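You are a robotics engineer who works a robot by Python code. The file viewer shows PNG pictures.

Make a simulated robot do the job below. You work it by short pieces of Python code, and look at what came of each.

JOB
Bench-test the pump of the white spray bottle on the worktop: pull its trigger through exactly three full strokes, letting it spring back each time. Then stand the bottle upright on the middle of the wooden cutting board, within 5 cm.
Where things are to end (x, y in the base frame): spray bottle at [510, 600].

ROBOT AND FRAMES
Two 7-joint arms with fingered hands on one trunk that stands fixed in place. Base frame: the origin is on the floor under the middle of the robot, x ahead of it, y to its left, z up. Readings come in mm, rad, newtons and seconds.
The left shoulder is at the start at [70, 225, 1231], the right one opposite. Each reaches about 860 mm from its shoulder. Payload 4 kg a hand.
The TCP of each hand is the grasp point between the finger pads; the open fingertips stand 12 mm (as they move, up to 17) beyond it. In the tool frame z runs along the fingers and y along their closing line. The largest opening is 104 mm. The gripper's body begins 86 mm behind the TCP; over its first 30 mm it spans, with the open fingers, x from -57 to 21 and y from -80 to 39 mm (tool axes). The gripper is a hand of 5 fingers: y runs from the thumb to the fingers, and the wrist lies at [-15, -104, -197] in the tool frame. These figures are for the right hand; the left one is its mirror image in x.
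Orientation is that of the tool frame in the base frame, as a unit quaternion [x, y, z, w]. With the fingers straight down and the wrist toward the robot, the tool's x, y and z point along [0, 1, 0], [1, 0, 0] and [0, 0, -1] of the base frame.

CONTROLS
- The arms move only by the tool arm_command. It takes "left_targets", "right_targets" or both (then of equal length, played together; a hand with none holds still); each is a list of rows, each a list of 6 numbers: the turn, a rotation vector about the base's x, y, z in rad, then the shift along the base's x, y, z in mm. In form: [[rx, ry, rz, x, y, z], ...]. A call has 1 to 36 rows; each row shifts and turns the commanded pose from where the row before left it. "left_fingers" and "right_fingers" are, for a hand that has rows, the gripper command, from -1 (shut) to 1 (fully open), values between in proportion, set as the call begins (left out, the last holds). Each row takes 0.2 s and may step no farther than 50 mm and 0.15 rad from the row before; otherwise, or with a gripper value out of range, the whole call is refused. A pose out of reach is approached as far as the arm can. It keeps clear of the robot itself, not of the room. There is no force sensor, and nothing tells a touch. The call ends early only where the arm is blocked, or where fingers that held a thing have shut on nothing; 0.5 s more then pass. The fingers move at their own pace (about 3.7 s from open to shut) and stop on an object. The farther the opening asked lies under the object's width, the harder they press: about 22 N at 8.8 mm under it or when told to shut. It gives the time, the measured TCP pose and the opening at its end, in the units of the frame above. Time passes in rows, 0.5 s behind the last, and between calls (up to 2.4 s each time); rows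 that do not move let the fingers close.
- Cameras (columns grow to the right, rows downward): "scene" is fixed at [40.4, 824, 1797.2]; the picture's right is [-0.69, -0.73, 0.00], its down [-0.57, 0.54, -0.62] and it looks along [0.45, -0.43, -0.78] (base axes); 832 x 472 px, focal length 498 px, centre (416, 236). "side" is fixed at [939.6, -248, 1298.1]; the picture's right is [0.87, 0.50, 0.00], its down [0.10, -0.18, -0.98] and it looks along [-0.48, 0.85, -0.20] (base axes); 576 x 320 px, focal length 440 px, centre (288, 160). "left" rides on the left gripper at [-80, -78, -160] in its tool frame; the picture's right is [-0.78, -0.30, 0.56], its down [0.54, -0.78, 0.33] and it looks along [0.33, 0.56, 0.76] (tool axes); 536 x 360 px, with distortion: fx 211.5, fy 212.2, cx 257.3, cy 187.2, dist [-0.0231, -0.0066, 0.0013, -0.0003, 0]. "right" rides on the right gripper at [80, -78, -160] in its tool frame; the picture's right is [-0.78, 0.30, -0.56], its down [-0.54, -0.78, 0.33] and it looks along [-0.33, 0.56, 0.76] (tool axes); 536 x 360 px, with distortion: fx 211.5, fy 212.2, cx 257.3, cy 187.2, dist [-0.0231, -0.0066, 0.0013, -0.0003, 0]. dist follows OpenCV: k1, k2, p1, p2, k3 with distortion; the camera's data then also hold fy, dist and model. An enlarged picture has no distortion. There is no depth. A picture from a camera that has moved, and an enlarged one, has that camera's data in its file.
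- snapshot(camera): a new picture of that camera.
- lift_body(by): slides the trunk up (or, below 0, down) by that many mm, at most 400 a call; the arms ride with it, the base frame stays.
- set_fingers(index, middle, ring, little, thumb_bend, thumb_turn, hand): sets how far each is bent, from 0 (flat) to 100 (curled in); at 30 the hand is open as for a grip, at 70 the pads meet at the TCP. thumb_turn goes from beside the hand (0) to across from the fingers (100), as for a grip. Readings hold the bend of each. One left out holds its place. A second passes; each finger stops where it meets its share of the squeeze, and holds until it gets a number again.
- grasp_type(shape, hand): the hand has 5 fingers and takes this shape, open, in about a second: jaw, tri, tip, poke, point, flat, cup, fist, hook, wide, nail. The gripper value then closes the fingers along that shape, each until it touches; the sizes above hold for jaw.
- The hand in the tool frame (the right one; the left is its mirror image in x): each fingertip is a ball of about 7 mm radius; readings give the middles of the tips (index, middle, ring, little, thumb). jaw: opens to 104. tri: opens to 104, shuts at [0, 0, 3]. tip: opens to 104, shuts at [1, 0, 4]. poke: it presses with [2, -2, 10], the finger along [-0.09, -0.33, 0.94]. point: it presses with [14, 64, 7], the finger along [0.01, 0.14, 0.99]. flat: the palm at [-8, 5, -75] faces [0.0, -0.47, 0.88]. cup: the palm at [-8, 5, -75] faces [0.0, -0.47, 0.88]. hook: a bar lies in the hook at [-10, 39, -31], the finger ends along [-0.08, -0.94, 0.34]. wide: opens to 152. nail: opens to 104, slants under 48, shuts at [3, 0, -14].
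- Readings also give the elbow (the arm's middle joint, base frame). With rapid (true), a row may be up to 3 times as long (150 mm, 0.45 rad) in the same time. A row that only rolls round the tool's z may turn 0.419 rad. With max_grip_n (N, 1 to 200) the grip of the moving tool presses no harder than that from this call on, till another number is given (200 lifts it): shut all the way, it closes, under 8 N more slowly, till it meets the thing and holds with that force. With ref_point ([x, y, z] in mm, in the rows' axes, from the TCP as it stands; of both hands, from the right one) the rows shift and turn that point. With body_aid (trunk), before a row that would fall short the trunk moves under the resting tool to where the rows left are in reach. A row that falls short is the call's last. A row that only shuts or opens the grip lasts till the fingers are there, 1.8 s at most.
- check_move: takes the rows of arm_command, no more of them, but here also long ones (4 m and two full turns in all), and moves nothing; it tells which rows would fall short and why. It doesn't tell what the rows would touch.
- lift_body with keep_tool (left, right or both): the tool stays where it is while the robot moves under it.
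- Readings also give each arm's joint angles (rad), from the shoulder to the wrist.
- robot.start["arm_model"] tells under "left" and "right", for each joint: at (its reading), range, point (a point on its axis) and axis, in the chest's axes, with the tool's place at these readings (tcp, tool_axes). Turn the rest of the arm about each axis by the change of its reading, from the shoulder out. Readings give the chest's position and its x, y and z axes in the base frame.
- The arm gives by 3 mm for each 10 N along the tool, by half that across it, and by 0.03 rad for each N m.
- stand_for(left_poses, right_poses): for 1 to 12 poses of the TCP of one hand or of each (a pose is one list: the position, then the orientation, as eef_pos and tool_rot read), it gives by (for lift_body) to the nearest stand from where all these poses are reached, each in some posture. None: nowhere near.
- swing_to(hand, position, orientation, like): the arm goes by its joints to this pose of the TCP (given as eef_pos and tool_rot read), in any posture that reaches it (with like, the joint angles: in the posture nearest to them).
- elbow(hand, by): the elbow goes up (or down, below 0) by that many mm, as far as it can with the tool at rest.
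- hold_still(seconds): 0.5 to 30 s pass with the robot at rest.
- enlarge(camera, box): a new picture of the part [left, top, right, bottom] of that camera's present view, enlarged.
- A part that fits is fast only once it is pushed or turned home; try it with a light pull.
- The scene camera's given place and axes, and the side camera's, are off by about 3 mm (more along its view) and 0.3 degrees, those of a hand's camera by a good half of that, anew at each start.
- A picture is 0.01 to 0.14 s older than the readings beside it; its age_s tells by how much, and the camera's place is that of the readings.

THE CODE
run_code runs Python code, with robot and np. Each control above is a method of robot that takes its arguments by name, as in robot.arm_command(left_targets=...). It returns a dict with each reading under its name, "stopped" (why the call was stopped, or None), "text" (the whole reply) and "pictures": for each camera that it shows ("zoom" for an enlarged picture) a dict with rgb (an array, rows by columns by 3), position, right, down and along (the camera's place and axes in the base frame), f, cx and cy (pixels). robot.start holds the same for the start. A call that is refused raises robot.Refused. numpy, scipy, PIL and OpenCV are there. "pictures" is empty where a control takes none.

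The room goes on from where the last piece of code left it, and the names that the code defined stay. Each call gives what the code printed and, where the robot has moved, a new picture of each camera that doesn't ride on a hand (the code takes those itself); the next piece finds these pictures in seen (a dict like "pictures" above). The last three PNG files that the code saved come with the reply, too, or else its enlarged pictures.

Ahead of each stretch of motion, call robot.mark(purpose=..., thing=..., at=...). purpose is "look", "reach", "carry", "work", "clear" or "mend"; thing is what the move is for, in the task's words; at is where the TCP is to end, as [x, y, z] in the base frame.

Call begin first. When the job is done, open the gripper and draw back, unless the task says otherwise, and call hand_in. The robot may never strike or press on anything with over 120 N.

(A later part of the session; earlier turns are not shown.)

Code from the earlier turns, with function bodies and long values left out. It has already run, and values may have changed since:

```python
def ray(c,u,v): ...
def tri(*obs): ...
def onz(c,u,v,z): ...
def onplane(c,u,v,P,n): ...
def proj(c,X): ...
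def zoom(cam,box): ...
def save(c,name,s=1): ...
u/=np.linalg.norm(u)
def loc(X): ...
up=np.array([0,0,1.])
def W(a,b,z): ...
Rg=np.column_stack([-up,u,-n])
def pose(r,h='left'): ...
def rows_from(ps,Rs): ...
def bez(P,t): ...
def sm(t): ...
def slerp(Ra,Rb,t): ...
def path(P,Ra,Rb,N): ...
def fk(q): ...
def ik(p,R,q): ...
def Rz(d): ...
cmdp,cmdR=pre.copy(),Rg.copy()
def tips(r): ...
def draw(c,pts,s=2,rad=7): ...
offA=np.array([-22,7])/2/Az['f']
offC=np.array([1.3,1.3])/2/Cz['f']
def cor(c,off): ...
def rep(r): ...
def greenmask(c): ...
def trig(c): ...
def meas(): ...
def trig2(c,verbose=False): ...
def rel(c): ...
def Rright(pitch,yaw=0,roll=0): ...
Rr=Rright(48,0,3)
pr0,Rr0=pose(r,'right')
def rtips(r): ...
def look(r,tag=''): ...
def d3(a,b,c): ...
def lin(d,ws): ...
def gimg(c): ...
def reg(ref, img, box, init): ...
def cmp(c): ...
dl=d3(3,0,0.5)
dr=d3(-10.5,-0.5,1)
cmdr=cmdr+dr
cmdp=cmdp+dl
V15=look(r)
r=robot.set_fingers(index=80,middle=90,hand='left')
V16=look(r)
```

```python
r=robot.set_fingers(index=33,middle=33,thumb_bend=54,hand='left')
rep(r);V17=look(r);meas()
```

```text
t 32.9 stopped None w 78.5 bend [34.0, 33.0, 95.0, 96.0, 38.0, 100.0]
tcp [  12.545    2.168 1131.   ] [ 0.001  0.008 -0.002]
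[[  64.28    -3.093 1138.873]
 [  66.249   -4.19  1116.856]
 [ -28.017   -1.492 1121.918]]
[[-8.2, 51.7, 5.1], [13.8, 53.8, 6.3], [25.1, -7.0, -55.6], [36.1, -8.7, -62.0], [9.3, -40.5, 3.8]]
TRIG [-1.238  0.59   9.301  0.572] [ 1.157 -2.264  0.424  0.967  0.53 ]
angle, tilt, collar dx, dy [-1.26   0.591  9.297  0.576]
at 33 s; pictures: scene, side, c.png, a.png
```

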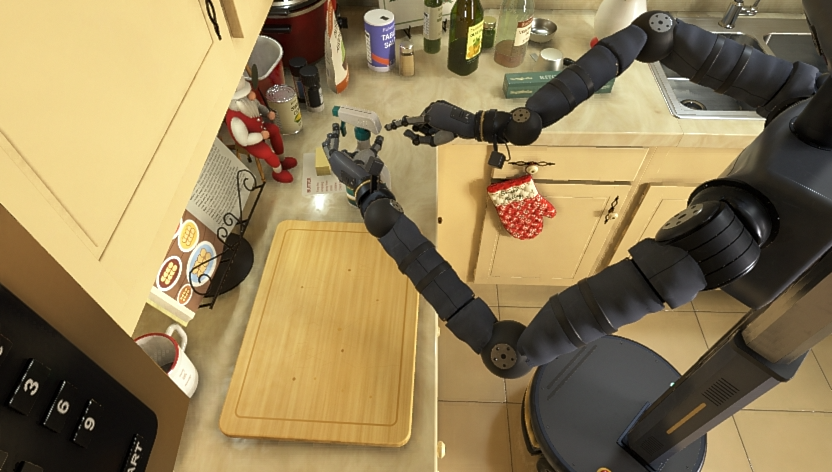

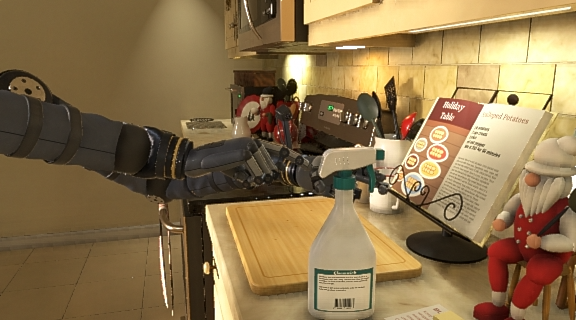

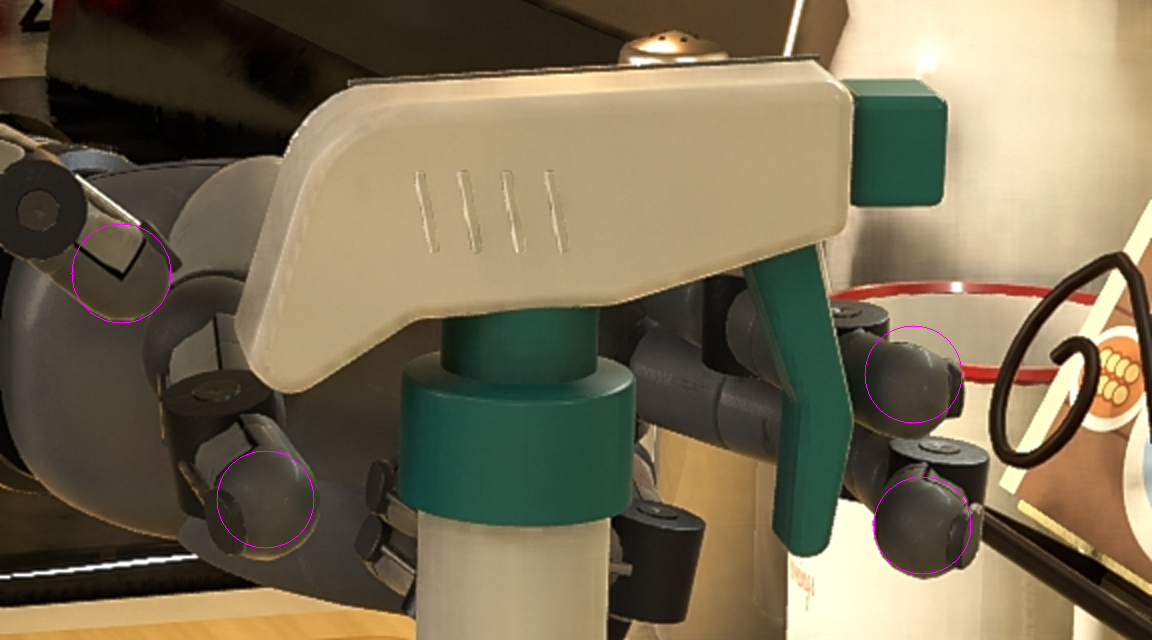

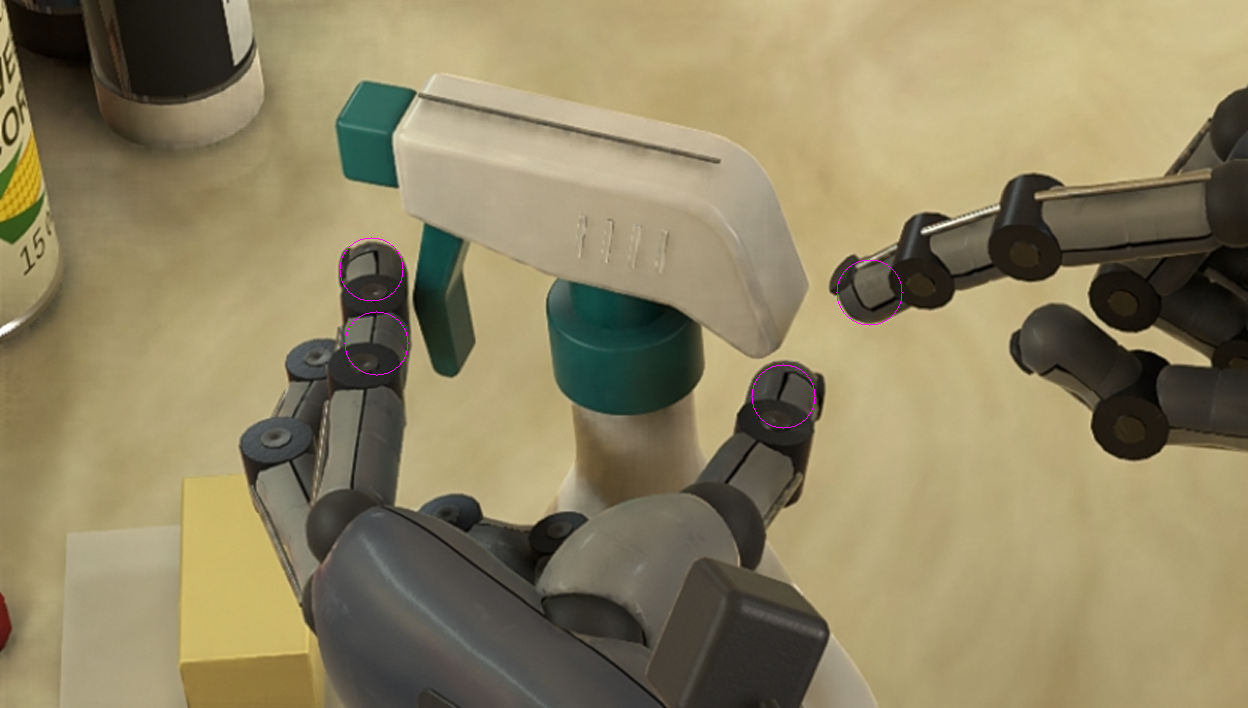

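```python
cC,cA=V17
F2,e1=tri((cA,419/1.5,94/1.5),(cC,819/2,57/2));B2,e2=tri((cA,720/1.5,161/1.5),(cC,348/2,83/2))
print(loc(F2),e1,loc(B2),e2)
u2=F2-B2;u2[2]=0;u2/=np.linalg.norm(u2);yaw=np.degrees(np.arctan2(u2[1],u2[0]))-np.degrees(np.arctan2(u[1],u[0]));n2=np.cross(up,u2)
ax=B2+u2*24.8;ax[2]=0;print('yaw',yaw,'axis',loc(ax))
tgt=ax+u2*16.5+n2*3.2+up*1129.8;Rt=Rz(yaw)@Rg
robot.mark(purpose='work',thing='trigger of the spray bottle',at=[float(x) for x in tgt])
ps,Rs=path([cmdp,tgt],cmdR,Rt,3)
r=robot.arm_command(left_targets=rows_from(ps,Rs),left_fingers=0.36);cmdp,cmdR=tgt,Rt
print(r['left_shape']);rep(r);V18=look(r)
```

```text
[  48.293   -5.761 1185.358] [0.3, 0.3] [ -17.531   -2.759 1181.884] [0.0, 0.0]
yaw -2.6110550476148795 axis [ 7.243 -3.889  0.   ]
tri
t 34.0 stopped None w 69.7 bend [43.0, 43.0, 95.0, 97.0, 44.0, 99.0]
tcp [  24.089   -3.066 1132.   ] [0.    0.003 0.003]
[[  65.877   -9.447 1139.282]
 [  65.463   -8.801 1123.684]
 [ -18.108   -4.487 1132.204]]
[[-7.4, 42.0, 4.6], [8.2, 41.6, 4.0], [25.1, -7.4, -56.5], [36.1, -8.7, -62.0], [-0.1, -42.1, 3.2]]
TRIG [-0.954  0.527  9.542  0.485] [0.386 0.038 0.38  1.002 0.397]
at 34 s; pictures: scene, side, c.png, a.png
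```

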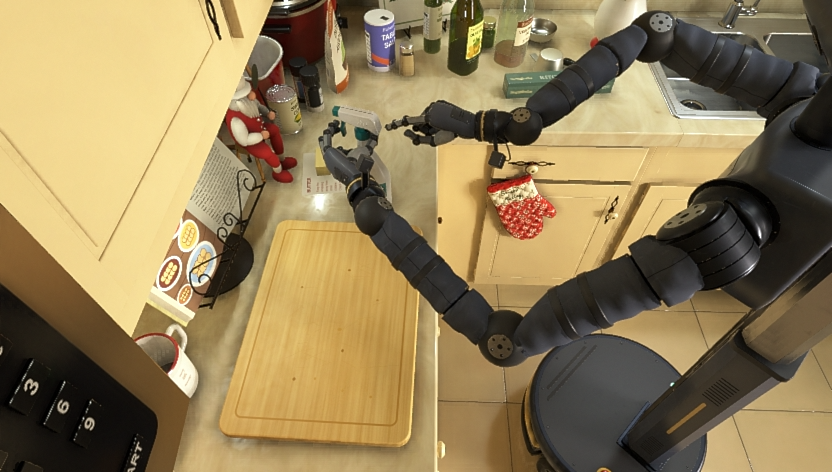

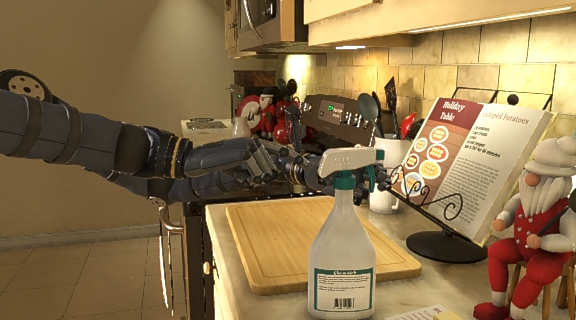

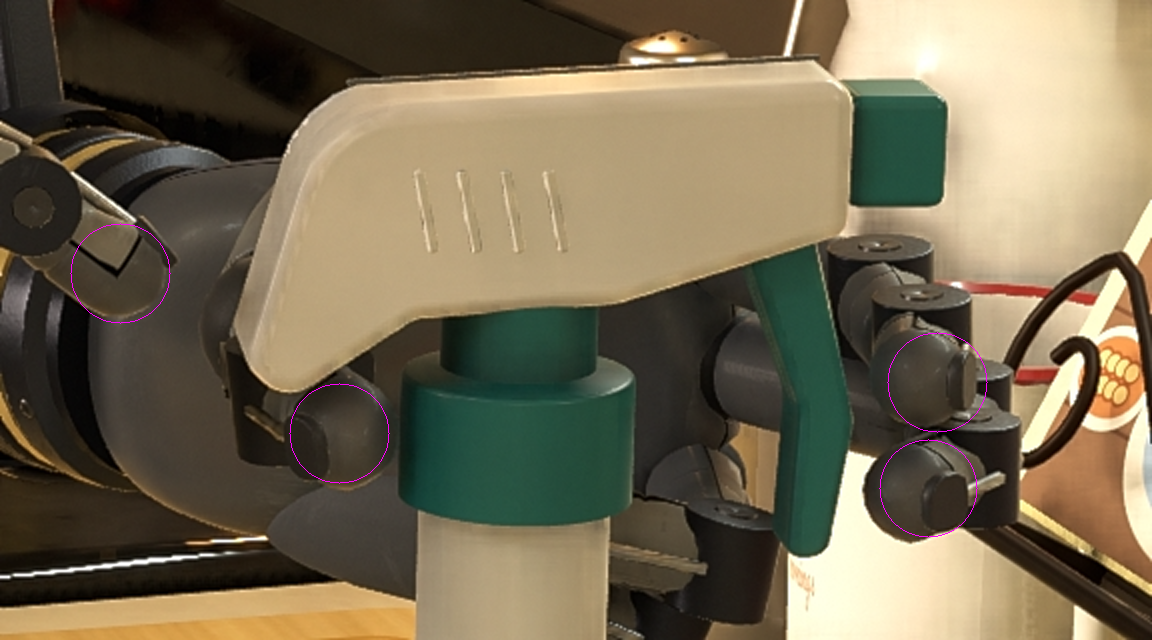

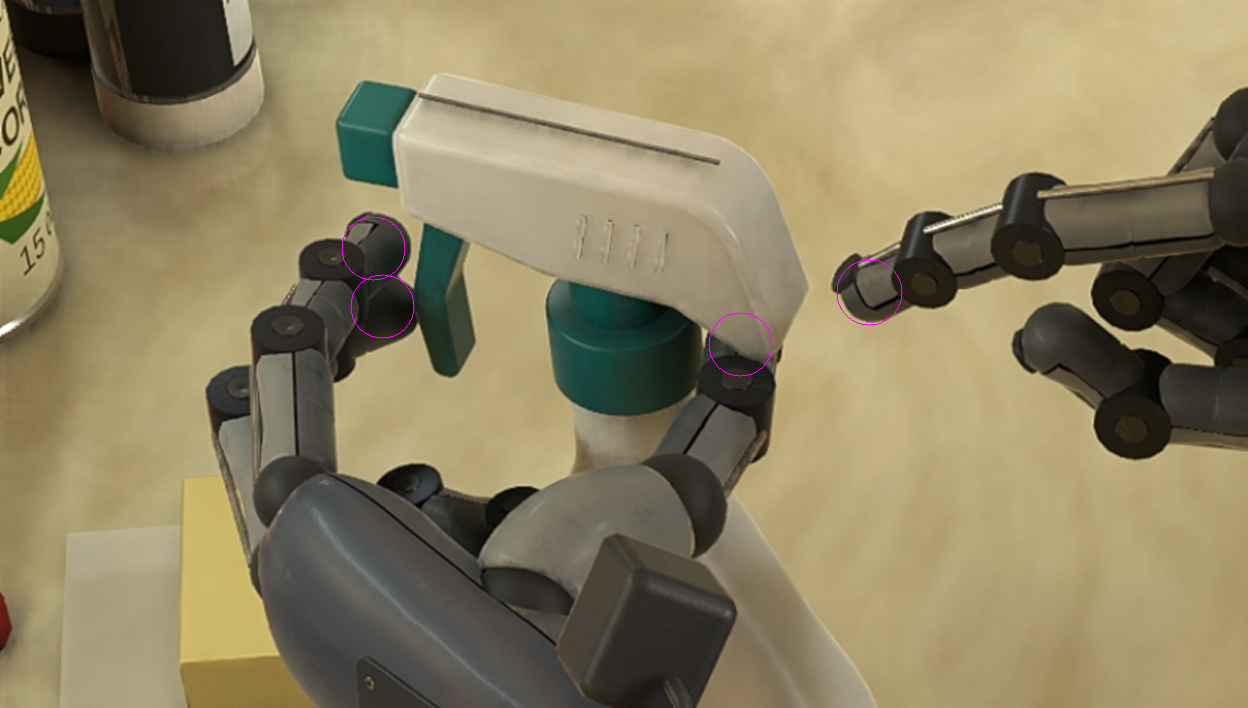

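```python
r=robot.set_fingers(index=72,middle=80,thumb_bend=68,hand='left')
rep(r);V19=look(r);print('vs stop',cmp(V19[0]))
```

```text
t 35.2 stopped None w 52.2 bend [47.0, 52.0, 95.0, 96.0, 36.0, 99.0]
tcp [  23.673   -3.147 1131.5  ] [-0.001  0.009  0.001]
[[  57.845  -10.894 1140.89 ]
 [  52.843   -9.101 1119.937]
 [ -10.054   -7.87  1133.36 ]]
[[-9.7, 34.4, 6.2], [11.3, 29.5, 4.7], [25.3, -7.6, -54.9], [36.1, -8.7, -62.0], [-1.6, -33.5, 6.2]]
TRIG [10.774  0.655 13.187  0.394] [11.142 11.779 -4.601 -7.768  0.089]
vs stop [-6.198 -1.374 -8.296  1.129]
at 35 s; pictures: scene, side, c.png, a.png
```

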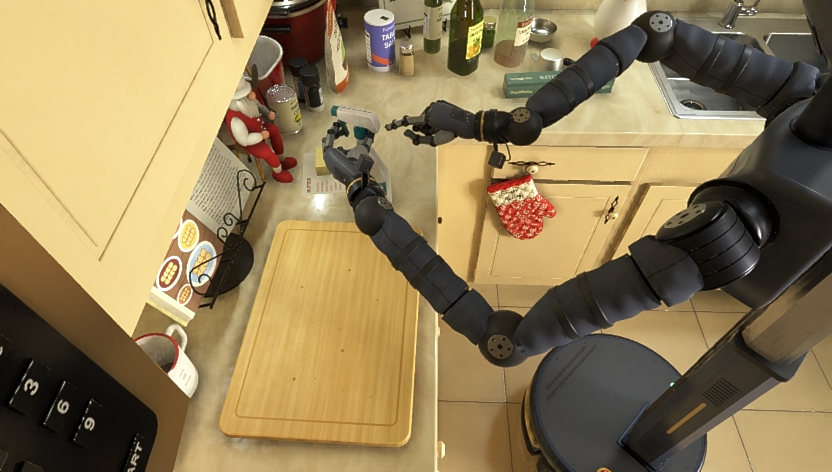

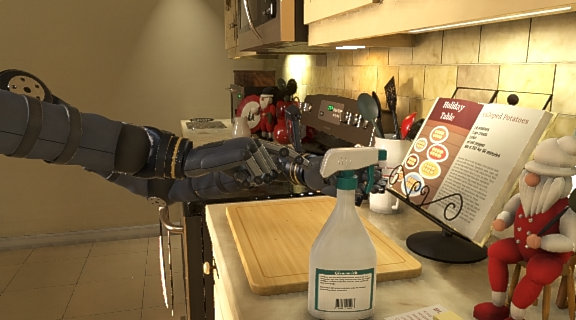

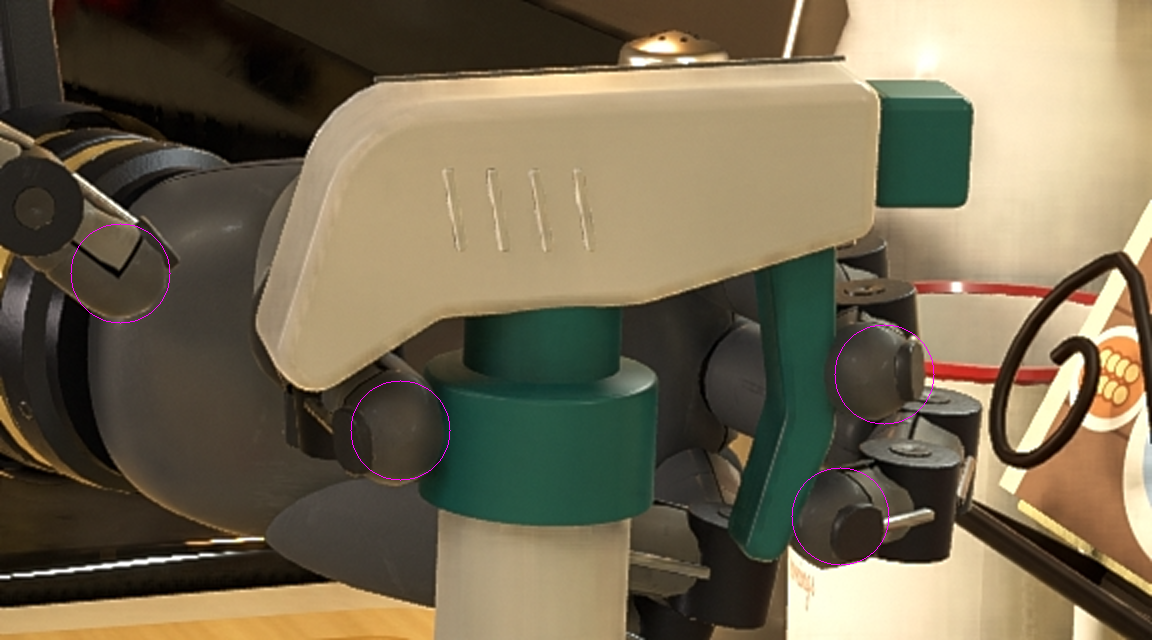

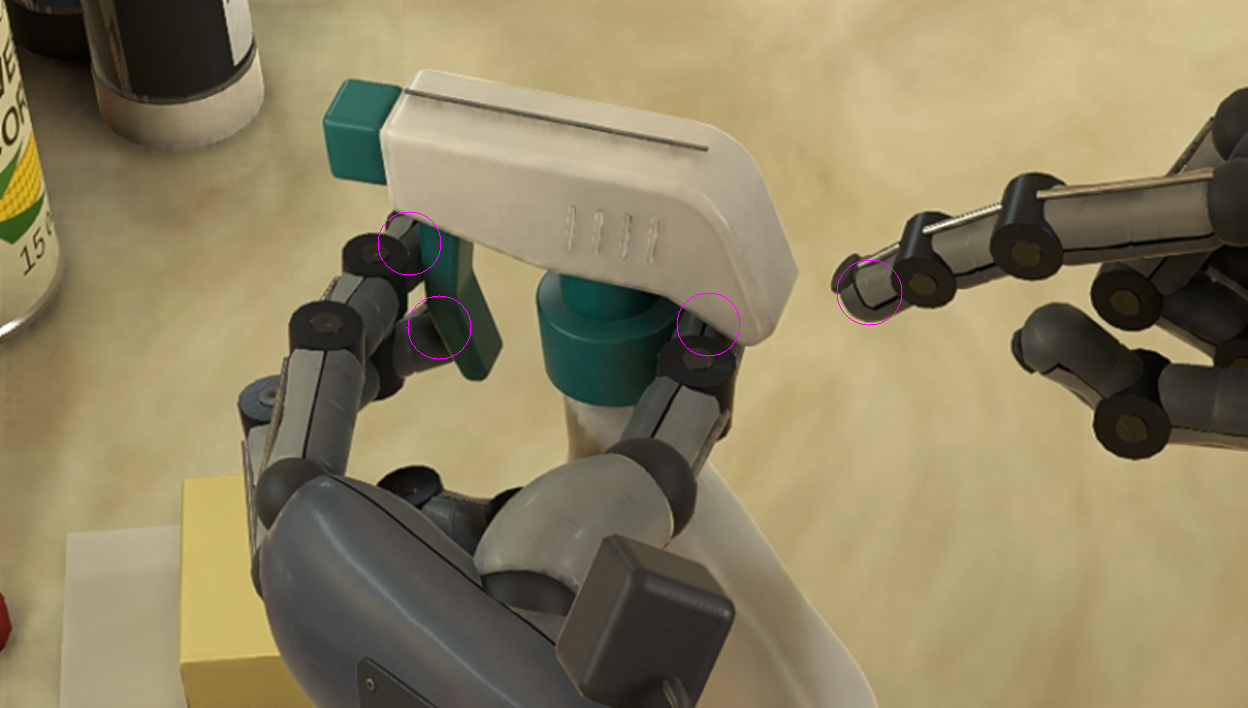

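```python
r=robot.set_fingers(index=80,middle=90,hand='left')
rep(r);V20=look(r);print('vs stop',cmp(V20[0]));print('vs stop',cmp(meas()))
```

```text
t 36.2 stopped None w 51.2 bend [48.0, 51.0, 95.0, 96.0, 36.0, 99.0]
tcp [  23.896   -2.815 1132.3  ] [0.    0.003 0.003]
[[  58.448   -9.789 1137.999]
 [  53.169  -10.435 1120.211]
 [  -7.618   -7.394 1134.871]]
[[-5.8, 34.8, 5.5], [12.0, 29.6, 6.4], [25.3, -7.6, -54.9], [36.1, -8.7, -62.0], [-2.5, -31.3, 5.9]]
TRIG [14.782  1.109 14.843  0.186] [13.985 16.533 -5.426 -9.977  0.173]
vs stop [-3.651 -1.042 -5.232  1.583]
angle, tilt, collar dx, dy [14.708  1.119 14.851  0.186]
vs stop [-3.666 -1.039 -5.291  1.583]
at 36 s; pictures: scene, side, c.png, a.png
```

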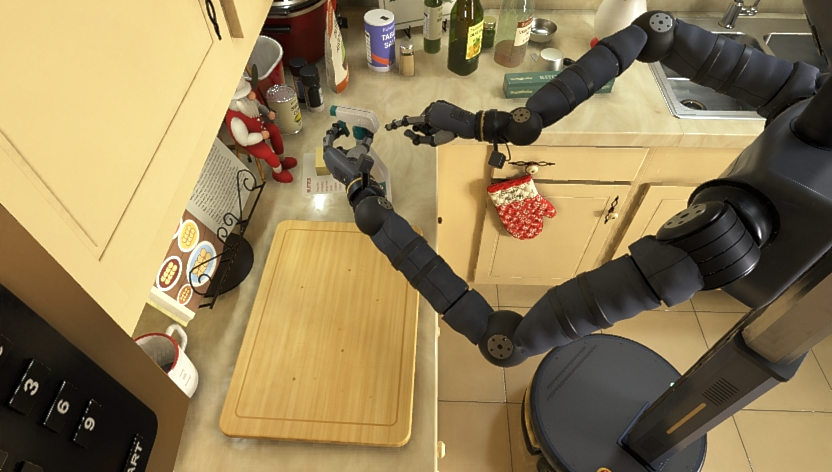

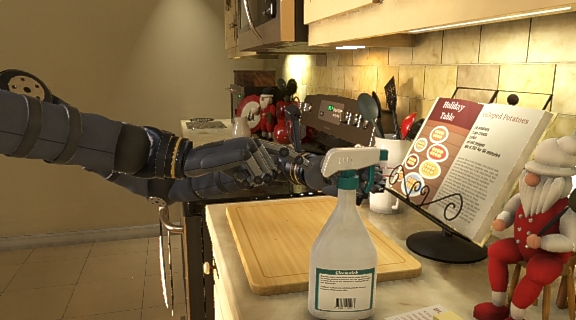

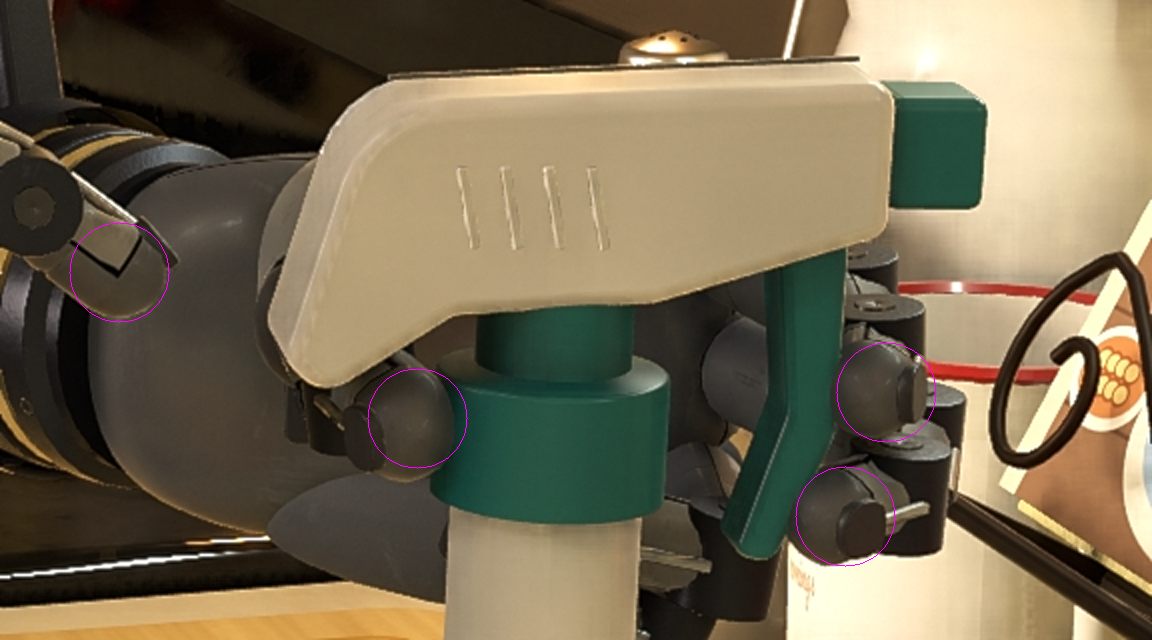

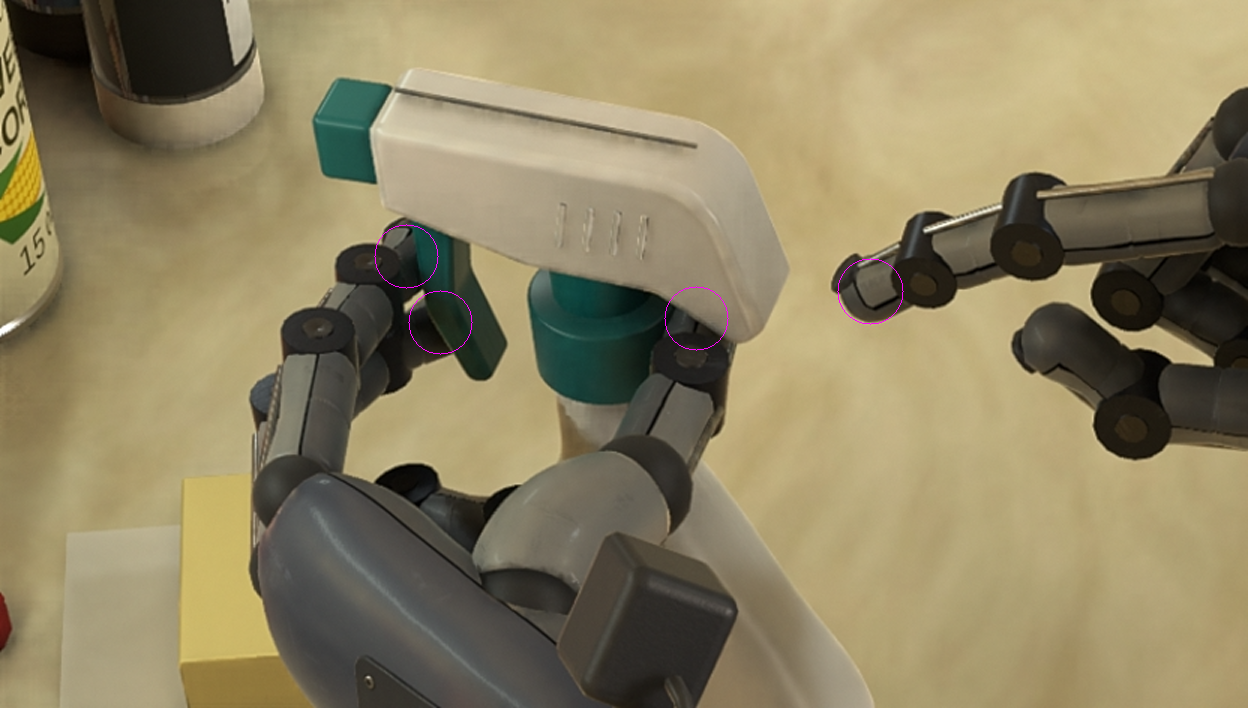

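```python
r=robot.set_fingers(middle=95,hand='left')
rep(r);V21=look(r);print('vs stop',cmp(V21[0]));print('vs stop',cmp(meas()))
```

```text
t 37.1 stopped None w 49.8 bend [49.0, 53.0, 95.0, 96.0, 36.0, 99.0]
tcp [  23.729   -3.064 1132.   ] [0.    0.003 0.003]
[[  56.432   -8.655 1135.806]
 [  50.388  -10.974 1120.017]
 [  -8.042   -8.933 1133.97 ]]
[[-3.9, 32.9, 4.2], [11.9, 27.0, 6.8], [25.3, -7.6, -54.9], [36.1, -8.7, -62.0], [-1.9, -31.5, 7.2]]
TRIG [18.86   1.104 14.676  0.27 ] [ 18.016  19.658  -6.18  -12.104   0.184]
vs stop [-1.483 -0.49  -2.521  1.549]
angle, tilt, collar dx, dy [18.927  1.11  14.671  0.271]
vs stop [-1.482 -0.495 -2.52   1.548]
at 37 s; pictures: scene, side, c.png, a.png
```

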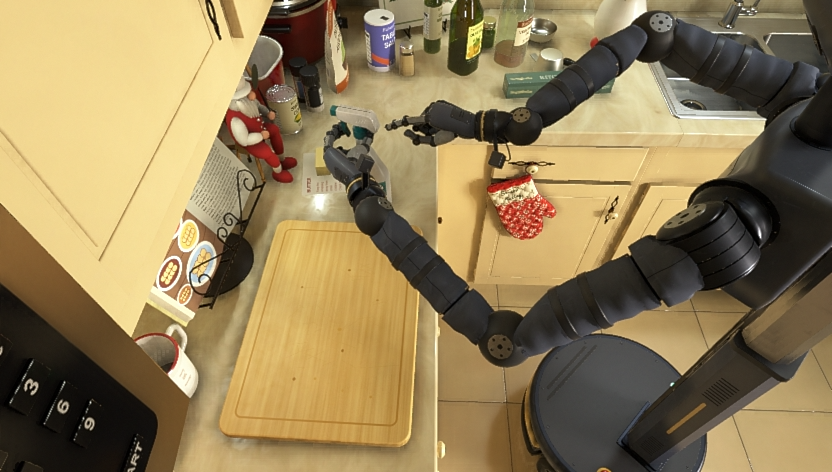

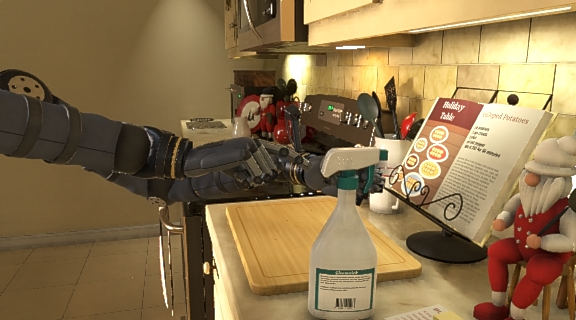

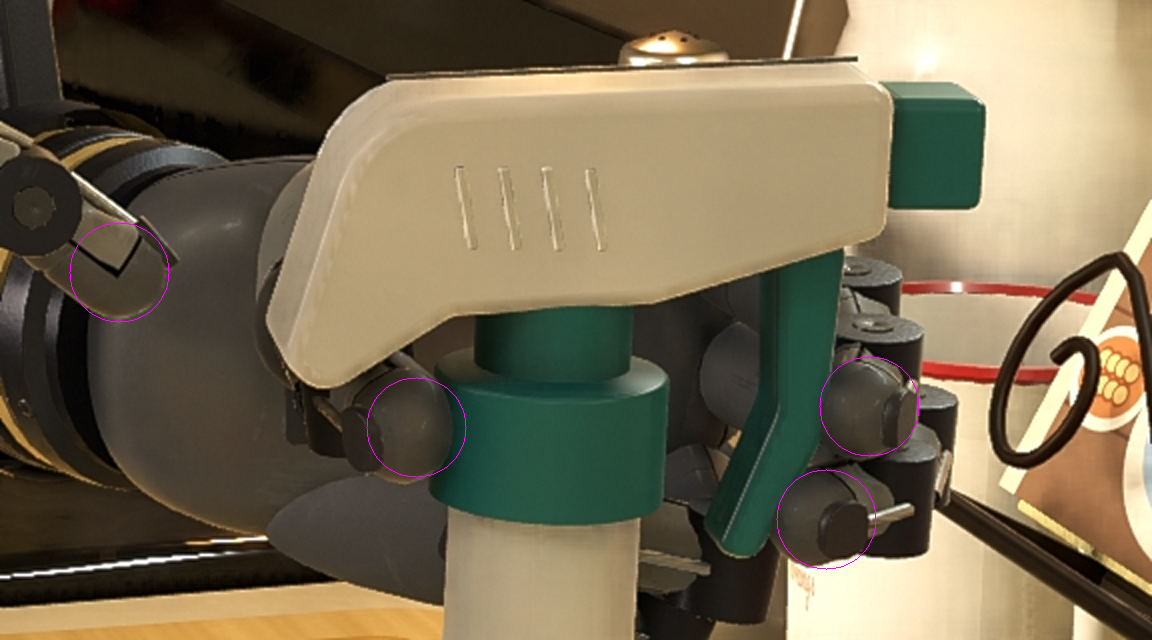

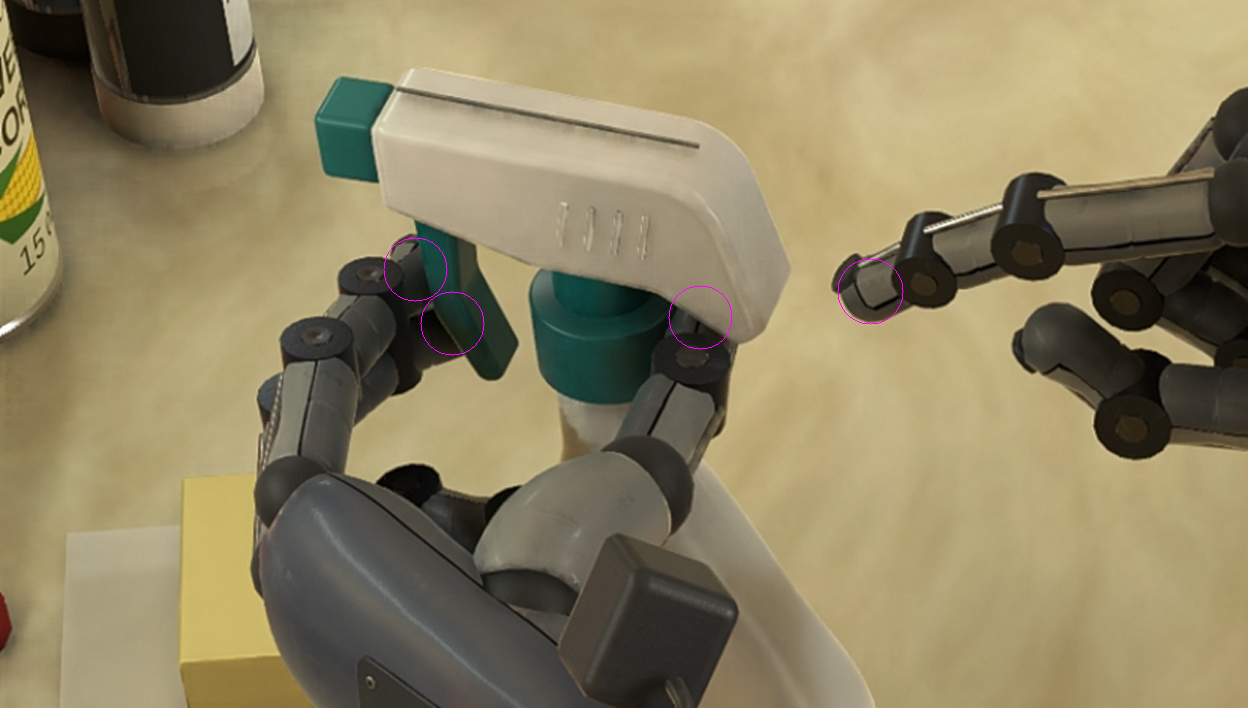

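```python
r=robot.set_fingers(middle=100,hand='left')
rep(r);V22=look(r);print('vs stop',cmp(V22[0]));print('vs stop',cmp(meas()))
```

```text
t 38.0 stopped None w 48.6 bend [50.0, 54.0, 95.0, 96.0, 63.0, 99.0]
tcp [  23.785   -2.981 1132.3  ] [0.003 0.002 0.003]
[[  55.466   -8.823 1132.381]
 [  50.253  -11.364 1119.273]
 [  -8.07    -8.347 1133.984]]
[[-0.1, 31.9, 4.5], [13.0, 26.8, 7.3], [25.3, -7.6, -54.9], [36.1, -8.7, -62.0], [-1.7, -31.6, 6.7]]
TRIG [19.871  1.06  14.686  0.299] [ 19.955  20.213  -6.756 -13.518   0.206]
vs stop [-0.082 -0.233 -1.025  1.546]
angle, tilt, collar dx, dy [19.876  1.07  14.685  0.294]
vs stop [-0.057 -0.225 -0.924  1.546]
at 38 s; pictures: scene, side, c.png, a.png
```

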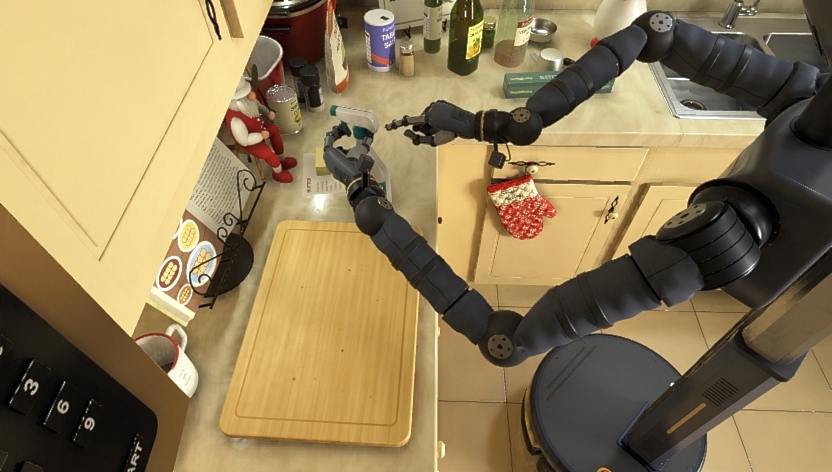

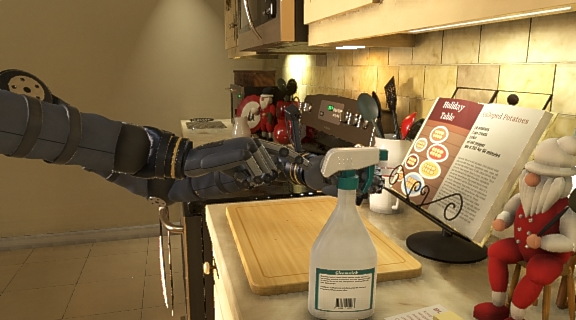

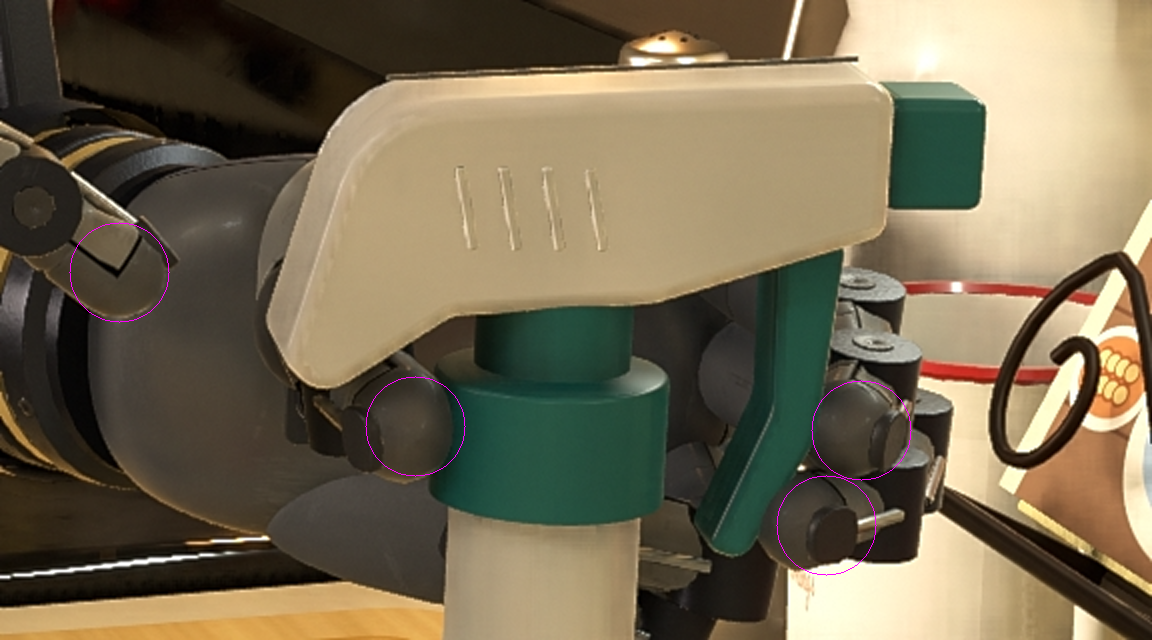

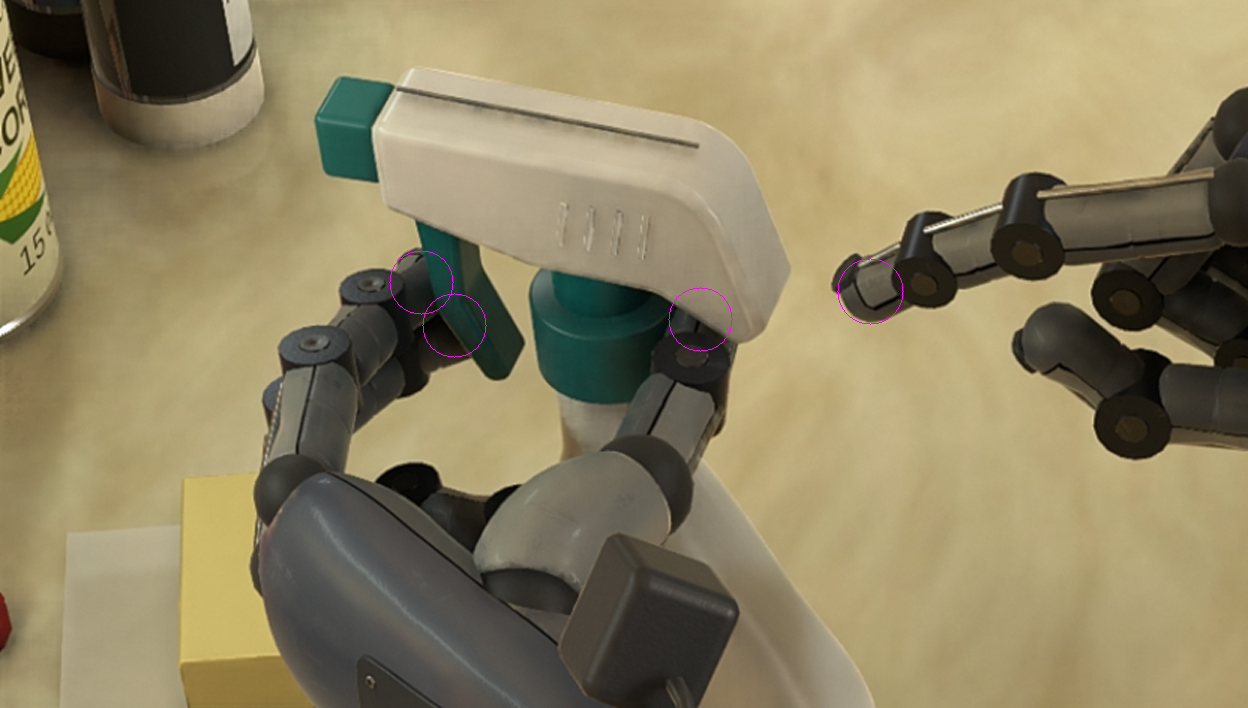

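```python
tr=np.array([500.,70,1250]);Rr2=slerp(Rr,Rr0,0.6)
ps,Rs=path([cmdr,cmdr-60*u+20*up,tr],Rr,Rr2,11)
rows=rows_from(ps,Rs);print(np.linalg.norm(np.array(rows)[:,3:],axis=1).max())
dl=d3(-1.5,0,-4);lrows=lin(dl,[0,0.15,.35,.35,.15,0,0,0,0,0,0])
t=robot.check_move(left_targets=lrows,right_targets=rows)['text'];print(t)
if t.startswith('every'):
    robot.mark(purpose='clear',thing='trigger of the spray bottle',at=[float(x) for x in cmdp+dl])
    r=robot.arm_command(left_targets=lrows,right_targets=rows,left_fingers=0.6);cmdp=cmdp+dl;cmdr=tr
    rep(r);V23=look(r);meas()
```

```text
44.10894706351936
every row is in reach
left fingertips at the last pose, as now bent (base frame): [[737.0, 374.0, 1126.0], [733.0, 369.0, 1113.0], [672.0, 405.0, 1102.0], [668.0, 410.0, 1091.0], [682.0, 340.0, 1128.0]]
right fingertips at the last pose, as now bent (base frame): [[556.0, 95.0, 1269.0], [480.0, 51.0, 1302.0], [479.0, 35.0, 1306.0], [481.0, 23.0, 1309.0], [518.0, 89.0, 1286.0]]
t 40.7 stopped None w 81.7 bend [39.0, 38.0, 95.0, 96.0, 39.0, 98.0]
tcp [  22.649   -2.699 1125.9  ] [0.    0.003 0.003]
[[  70.553   -8.839 1133.667]
 [  71.511   -8.851 1117.464]
 [ -26.955   -4.108 1125.823]]
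[[-7.9, 48.1, 4.1], [8.3, 49.1, 4.1], [25.3, -7.6, -54.9], [36.1, -8.7, -62.0], [0.2, -49.5, 3.5]]
TRIG [-0.365  0.263  9.298  0.774] [ 2.547 -1.714  0.427  0.453  0.524]
angle, tilt, collar dx, dy [-0.34   0.265  9.296  0.779]
at 41 s; pictures: scene, side, c.png, a.png
```

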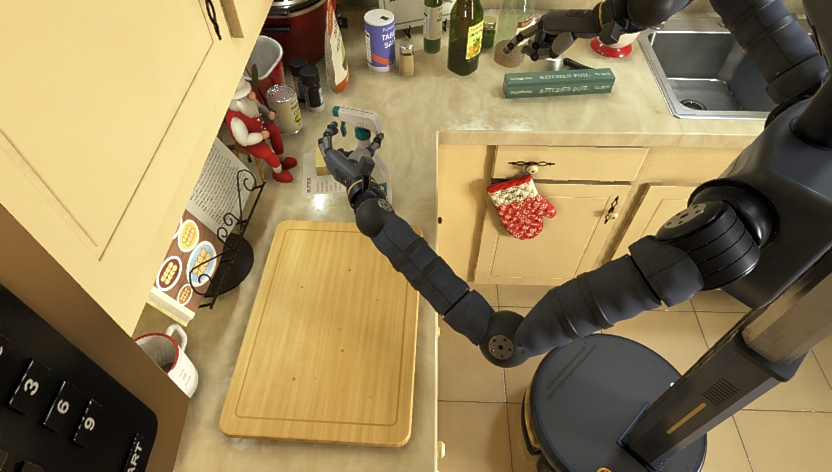

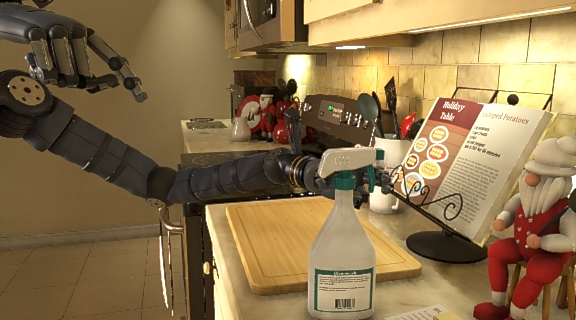

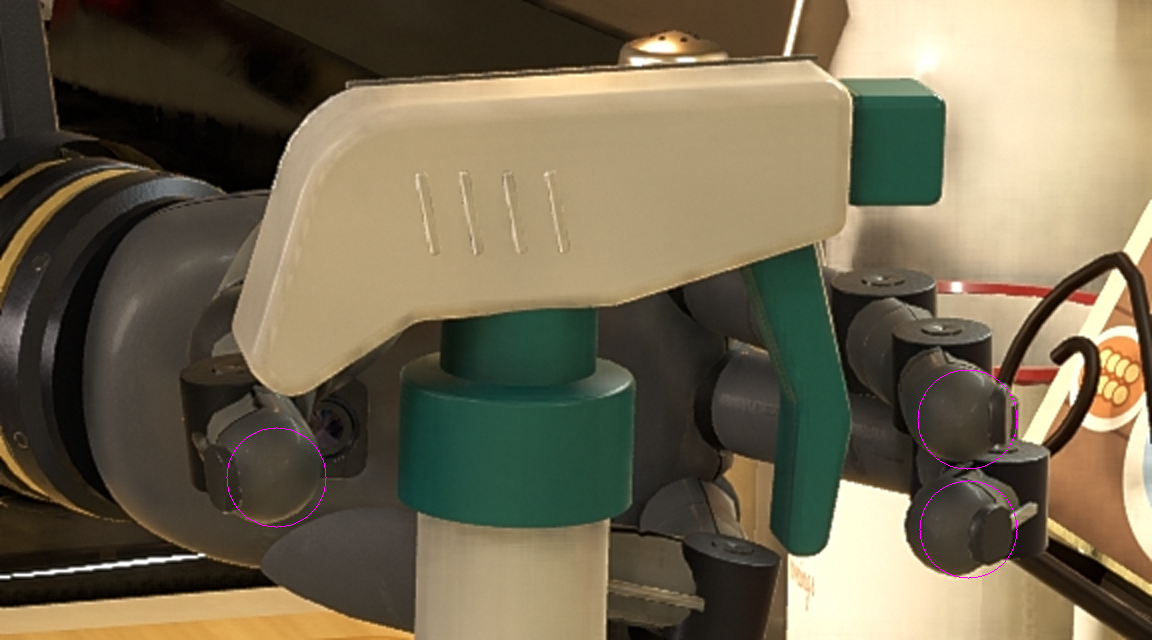

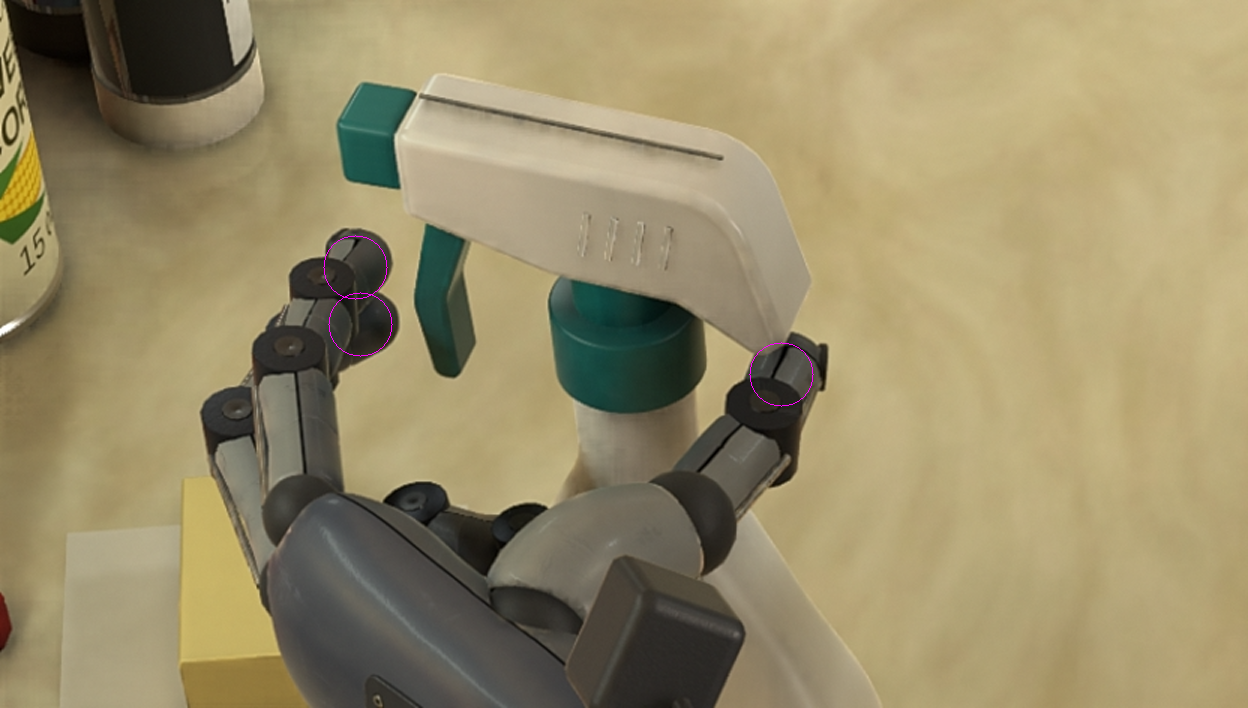

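```python
cC,cA=V23
F2,e1=tri((cA,420/1.5,95/1.5),(cC,817/2,56/2));B2,e2=tri((cA,723/1.5,158/1.5),(cC,346/2,85/2))
u2=F2-B2;u2[2]=0;u2/=np.linalg.norm(u2);n2=np.cross(up,u2);ax=B2+u2*24.8;ax[2]=0;print(e1,e2,'axis',ax,loc(ax),np.degrees(np.arctan2(u2[1],u2[0])))
Rc=Rz(50)@cmdR
o0=cmdR.T@(cmdp-ax-up*cmdp[2]);o1=np.array([0,0,-2.0]);N=10;ps=[];Rs=[]
for i in range(N+1):
    t=sm(i/N);R=slerp(cmdR,Rc,t);s=sm((t-0.15)/0.85)
    ps.append(ax+R@(o0*(1-s)+o1*s)+up*(cmdp[2]*(1-t)+1109.5*t));Rs.append(R)
rows=rows_from(ps,Rs)
for p,R in zip(ps,Rs):
    T=np.array([[-8,43,4],[0,-43,3.5]])@R.T+p-ax;print(np.c_[T@u2,T@n2,T[:,2]].ravel().round())
gp=ps[-1];pp=np.array([510,602,1129.5])+Rc@o1
ps2,Rs2=path([gp,gp+up*90,pp+up*60,pp],Rc,Rz(10)@Rc,14)
ps3,Rs3=path([pp,pp-70*Rs2[-1][:,2],pp-120*Rs2[-1][:,2]+30*up],Rs2[-1],Rs2[-1],6)
t=robot.check_move(left_targets=rows+rows_from(ps2,Rs2)+rows_from(ps3,Rs3))['text'];print(t)
if t.startswith('every'):
    robot.mark(purpose='reach',thing='neck of the spray bottle',at=[float(x) for x in gp])
    r=robot.arm_command(left_targets=rows);cmdp,cmdR=gp.copy(),Rc
    rep(r);print(r['left_joint angles'],r['left_elbow'])
    Cz=cor(zoom('side',[280,140,410,250]),offC);Az=cor(zoom('scene',[320,97,410,190]),offA);Lz=zoom('left',[170,120,350,320])
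    save(draw(Cz,tips(r)[[0,1,4]]),'c.png');save(draw(Az,tips(r)[[0,1,4]],1.5),'a.png');save(Lz,'l.png',2)
```

```text
[0.2, 0.2] [0.1, 0.1] axis [695.189 351.125   0.   ] [ 6.865 -4.466  0.   ] 32.525240951642346
[  58.   -2. 1134.  -28.    1. 1126.]
[  58.   -0. 1133.  -28.    0. 1125.]
[  58.    4. 1132.  -28.   -2. 1124.]
[  57.    9. 1130.  -28.   -4. 1122.]
[  54.   15. 1128.  -29.   -8. 1120.]
[  49.   20. 1126.  -30.  -14. 1118.]
[  42.   24. 1123.  -31.  -20. 1115.]
[  37.   27. 1121.  -31.  -26. 1113.]
[  33.   29. 1119.  -30.  -30. 1111.]
[  31.   30. 1118.  -28.  -33. 1110.]
[  30.   31. 1118.  -27.  -33. 1110.]
every row is in reach
left fingertips at the last pose, as now bent (base frame): [[392.0, 647.0, 1168.0], [392.0, 648.0, 1152.0], [334.0, 590.0, 1135.0], [327.0, 589.0, 1124.0], [393.0, 549.0, 1161.0]]
t 43.1 stopped None w 81.7 bend [39.0, 38.0, 95.0, 96.0, 39.0, 98.0]
tcp [   4.584   -5.011 1109.6  ] [-0.002  0.006 -0.004]
[[  40.347   27.458 1117.321]
 [  40.926   28.212 1101.118]
 [ -26.511  -43.684 1109.542]]
[[-7.9, 48.1, 4.1], [8.3, 49.1, 4.1], [25.3, -7.6, -54.9], [36.1, -8.7, -62.0], [0.2, -49.5, 3.5]]
[0.415, -0.017, 0.173, 1.77, -0.567, -0.663, 1.95] [220.5, 225.0, 934.4]
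at 43 s; pictures: scene, side, c.png, a.png, l.png
```

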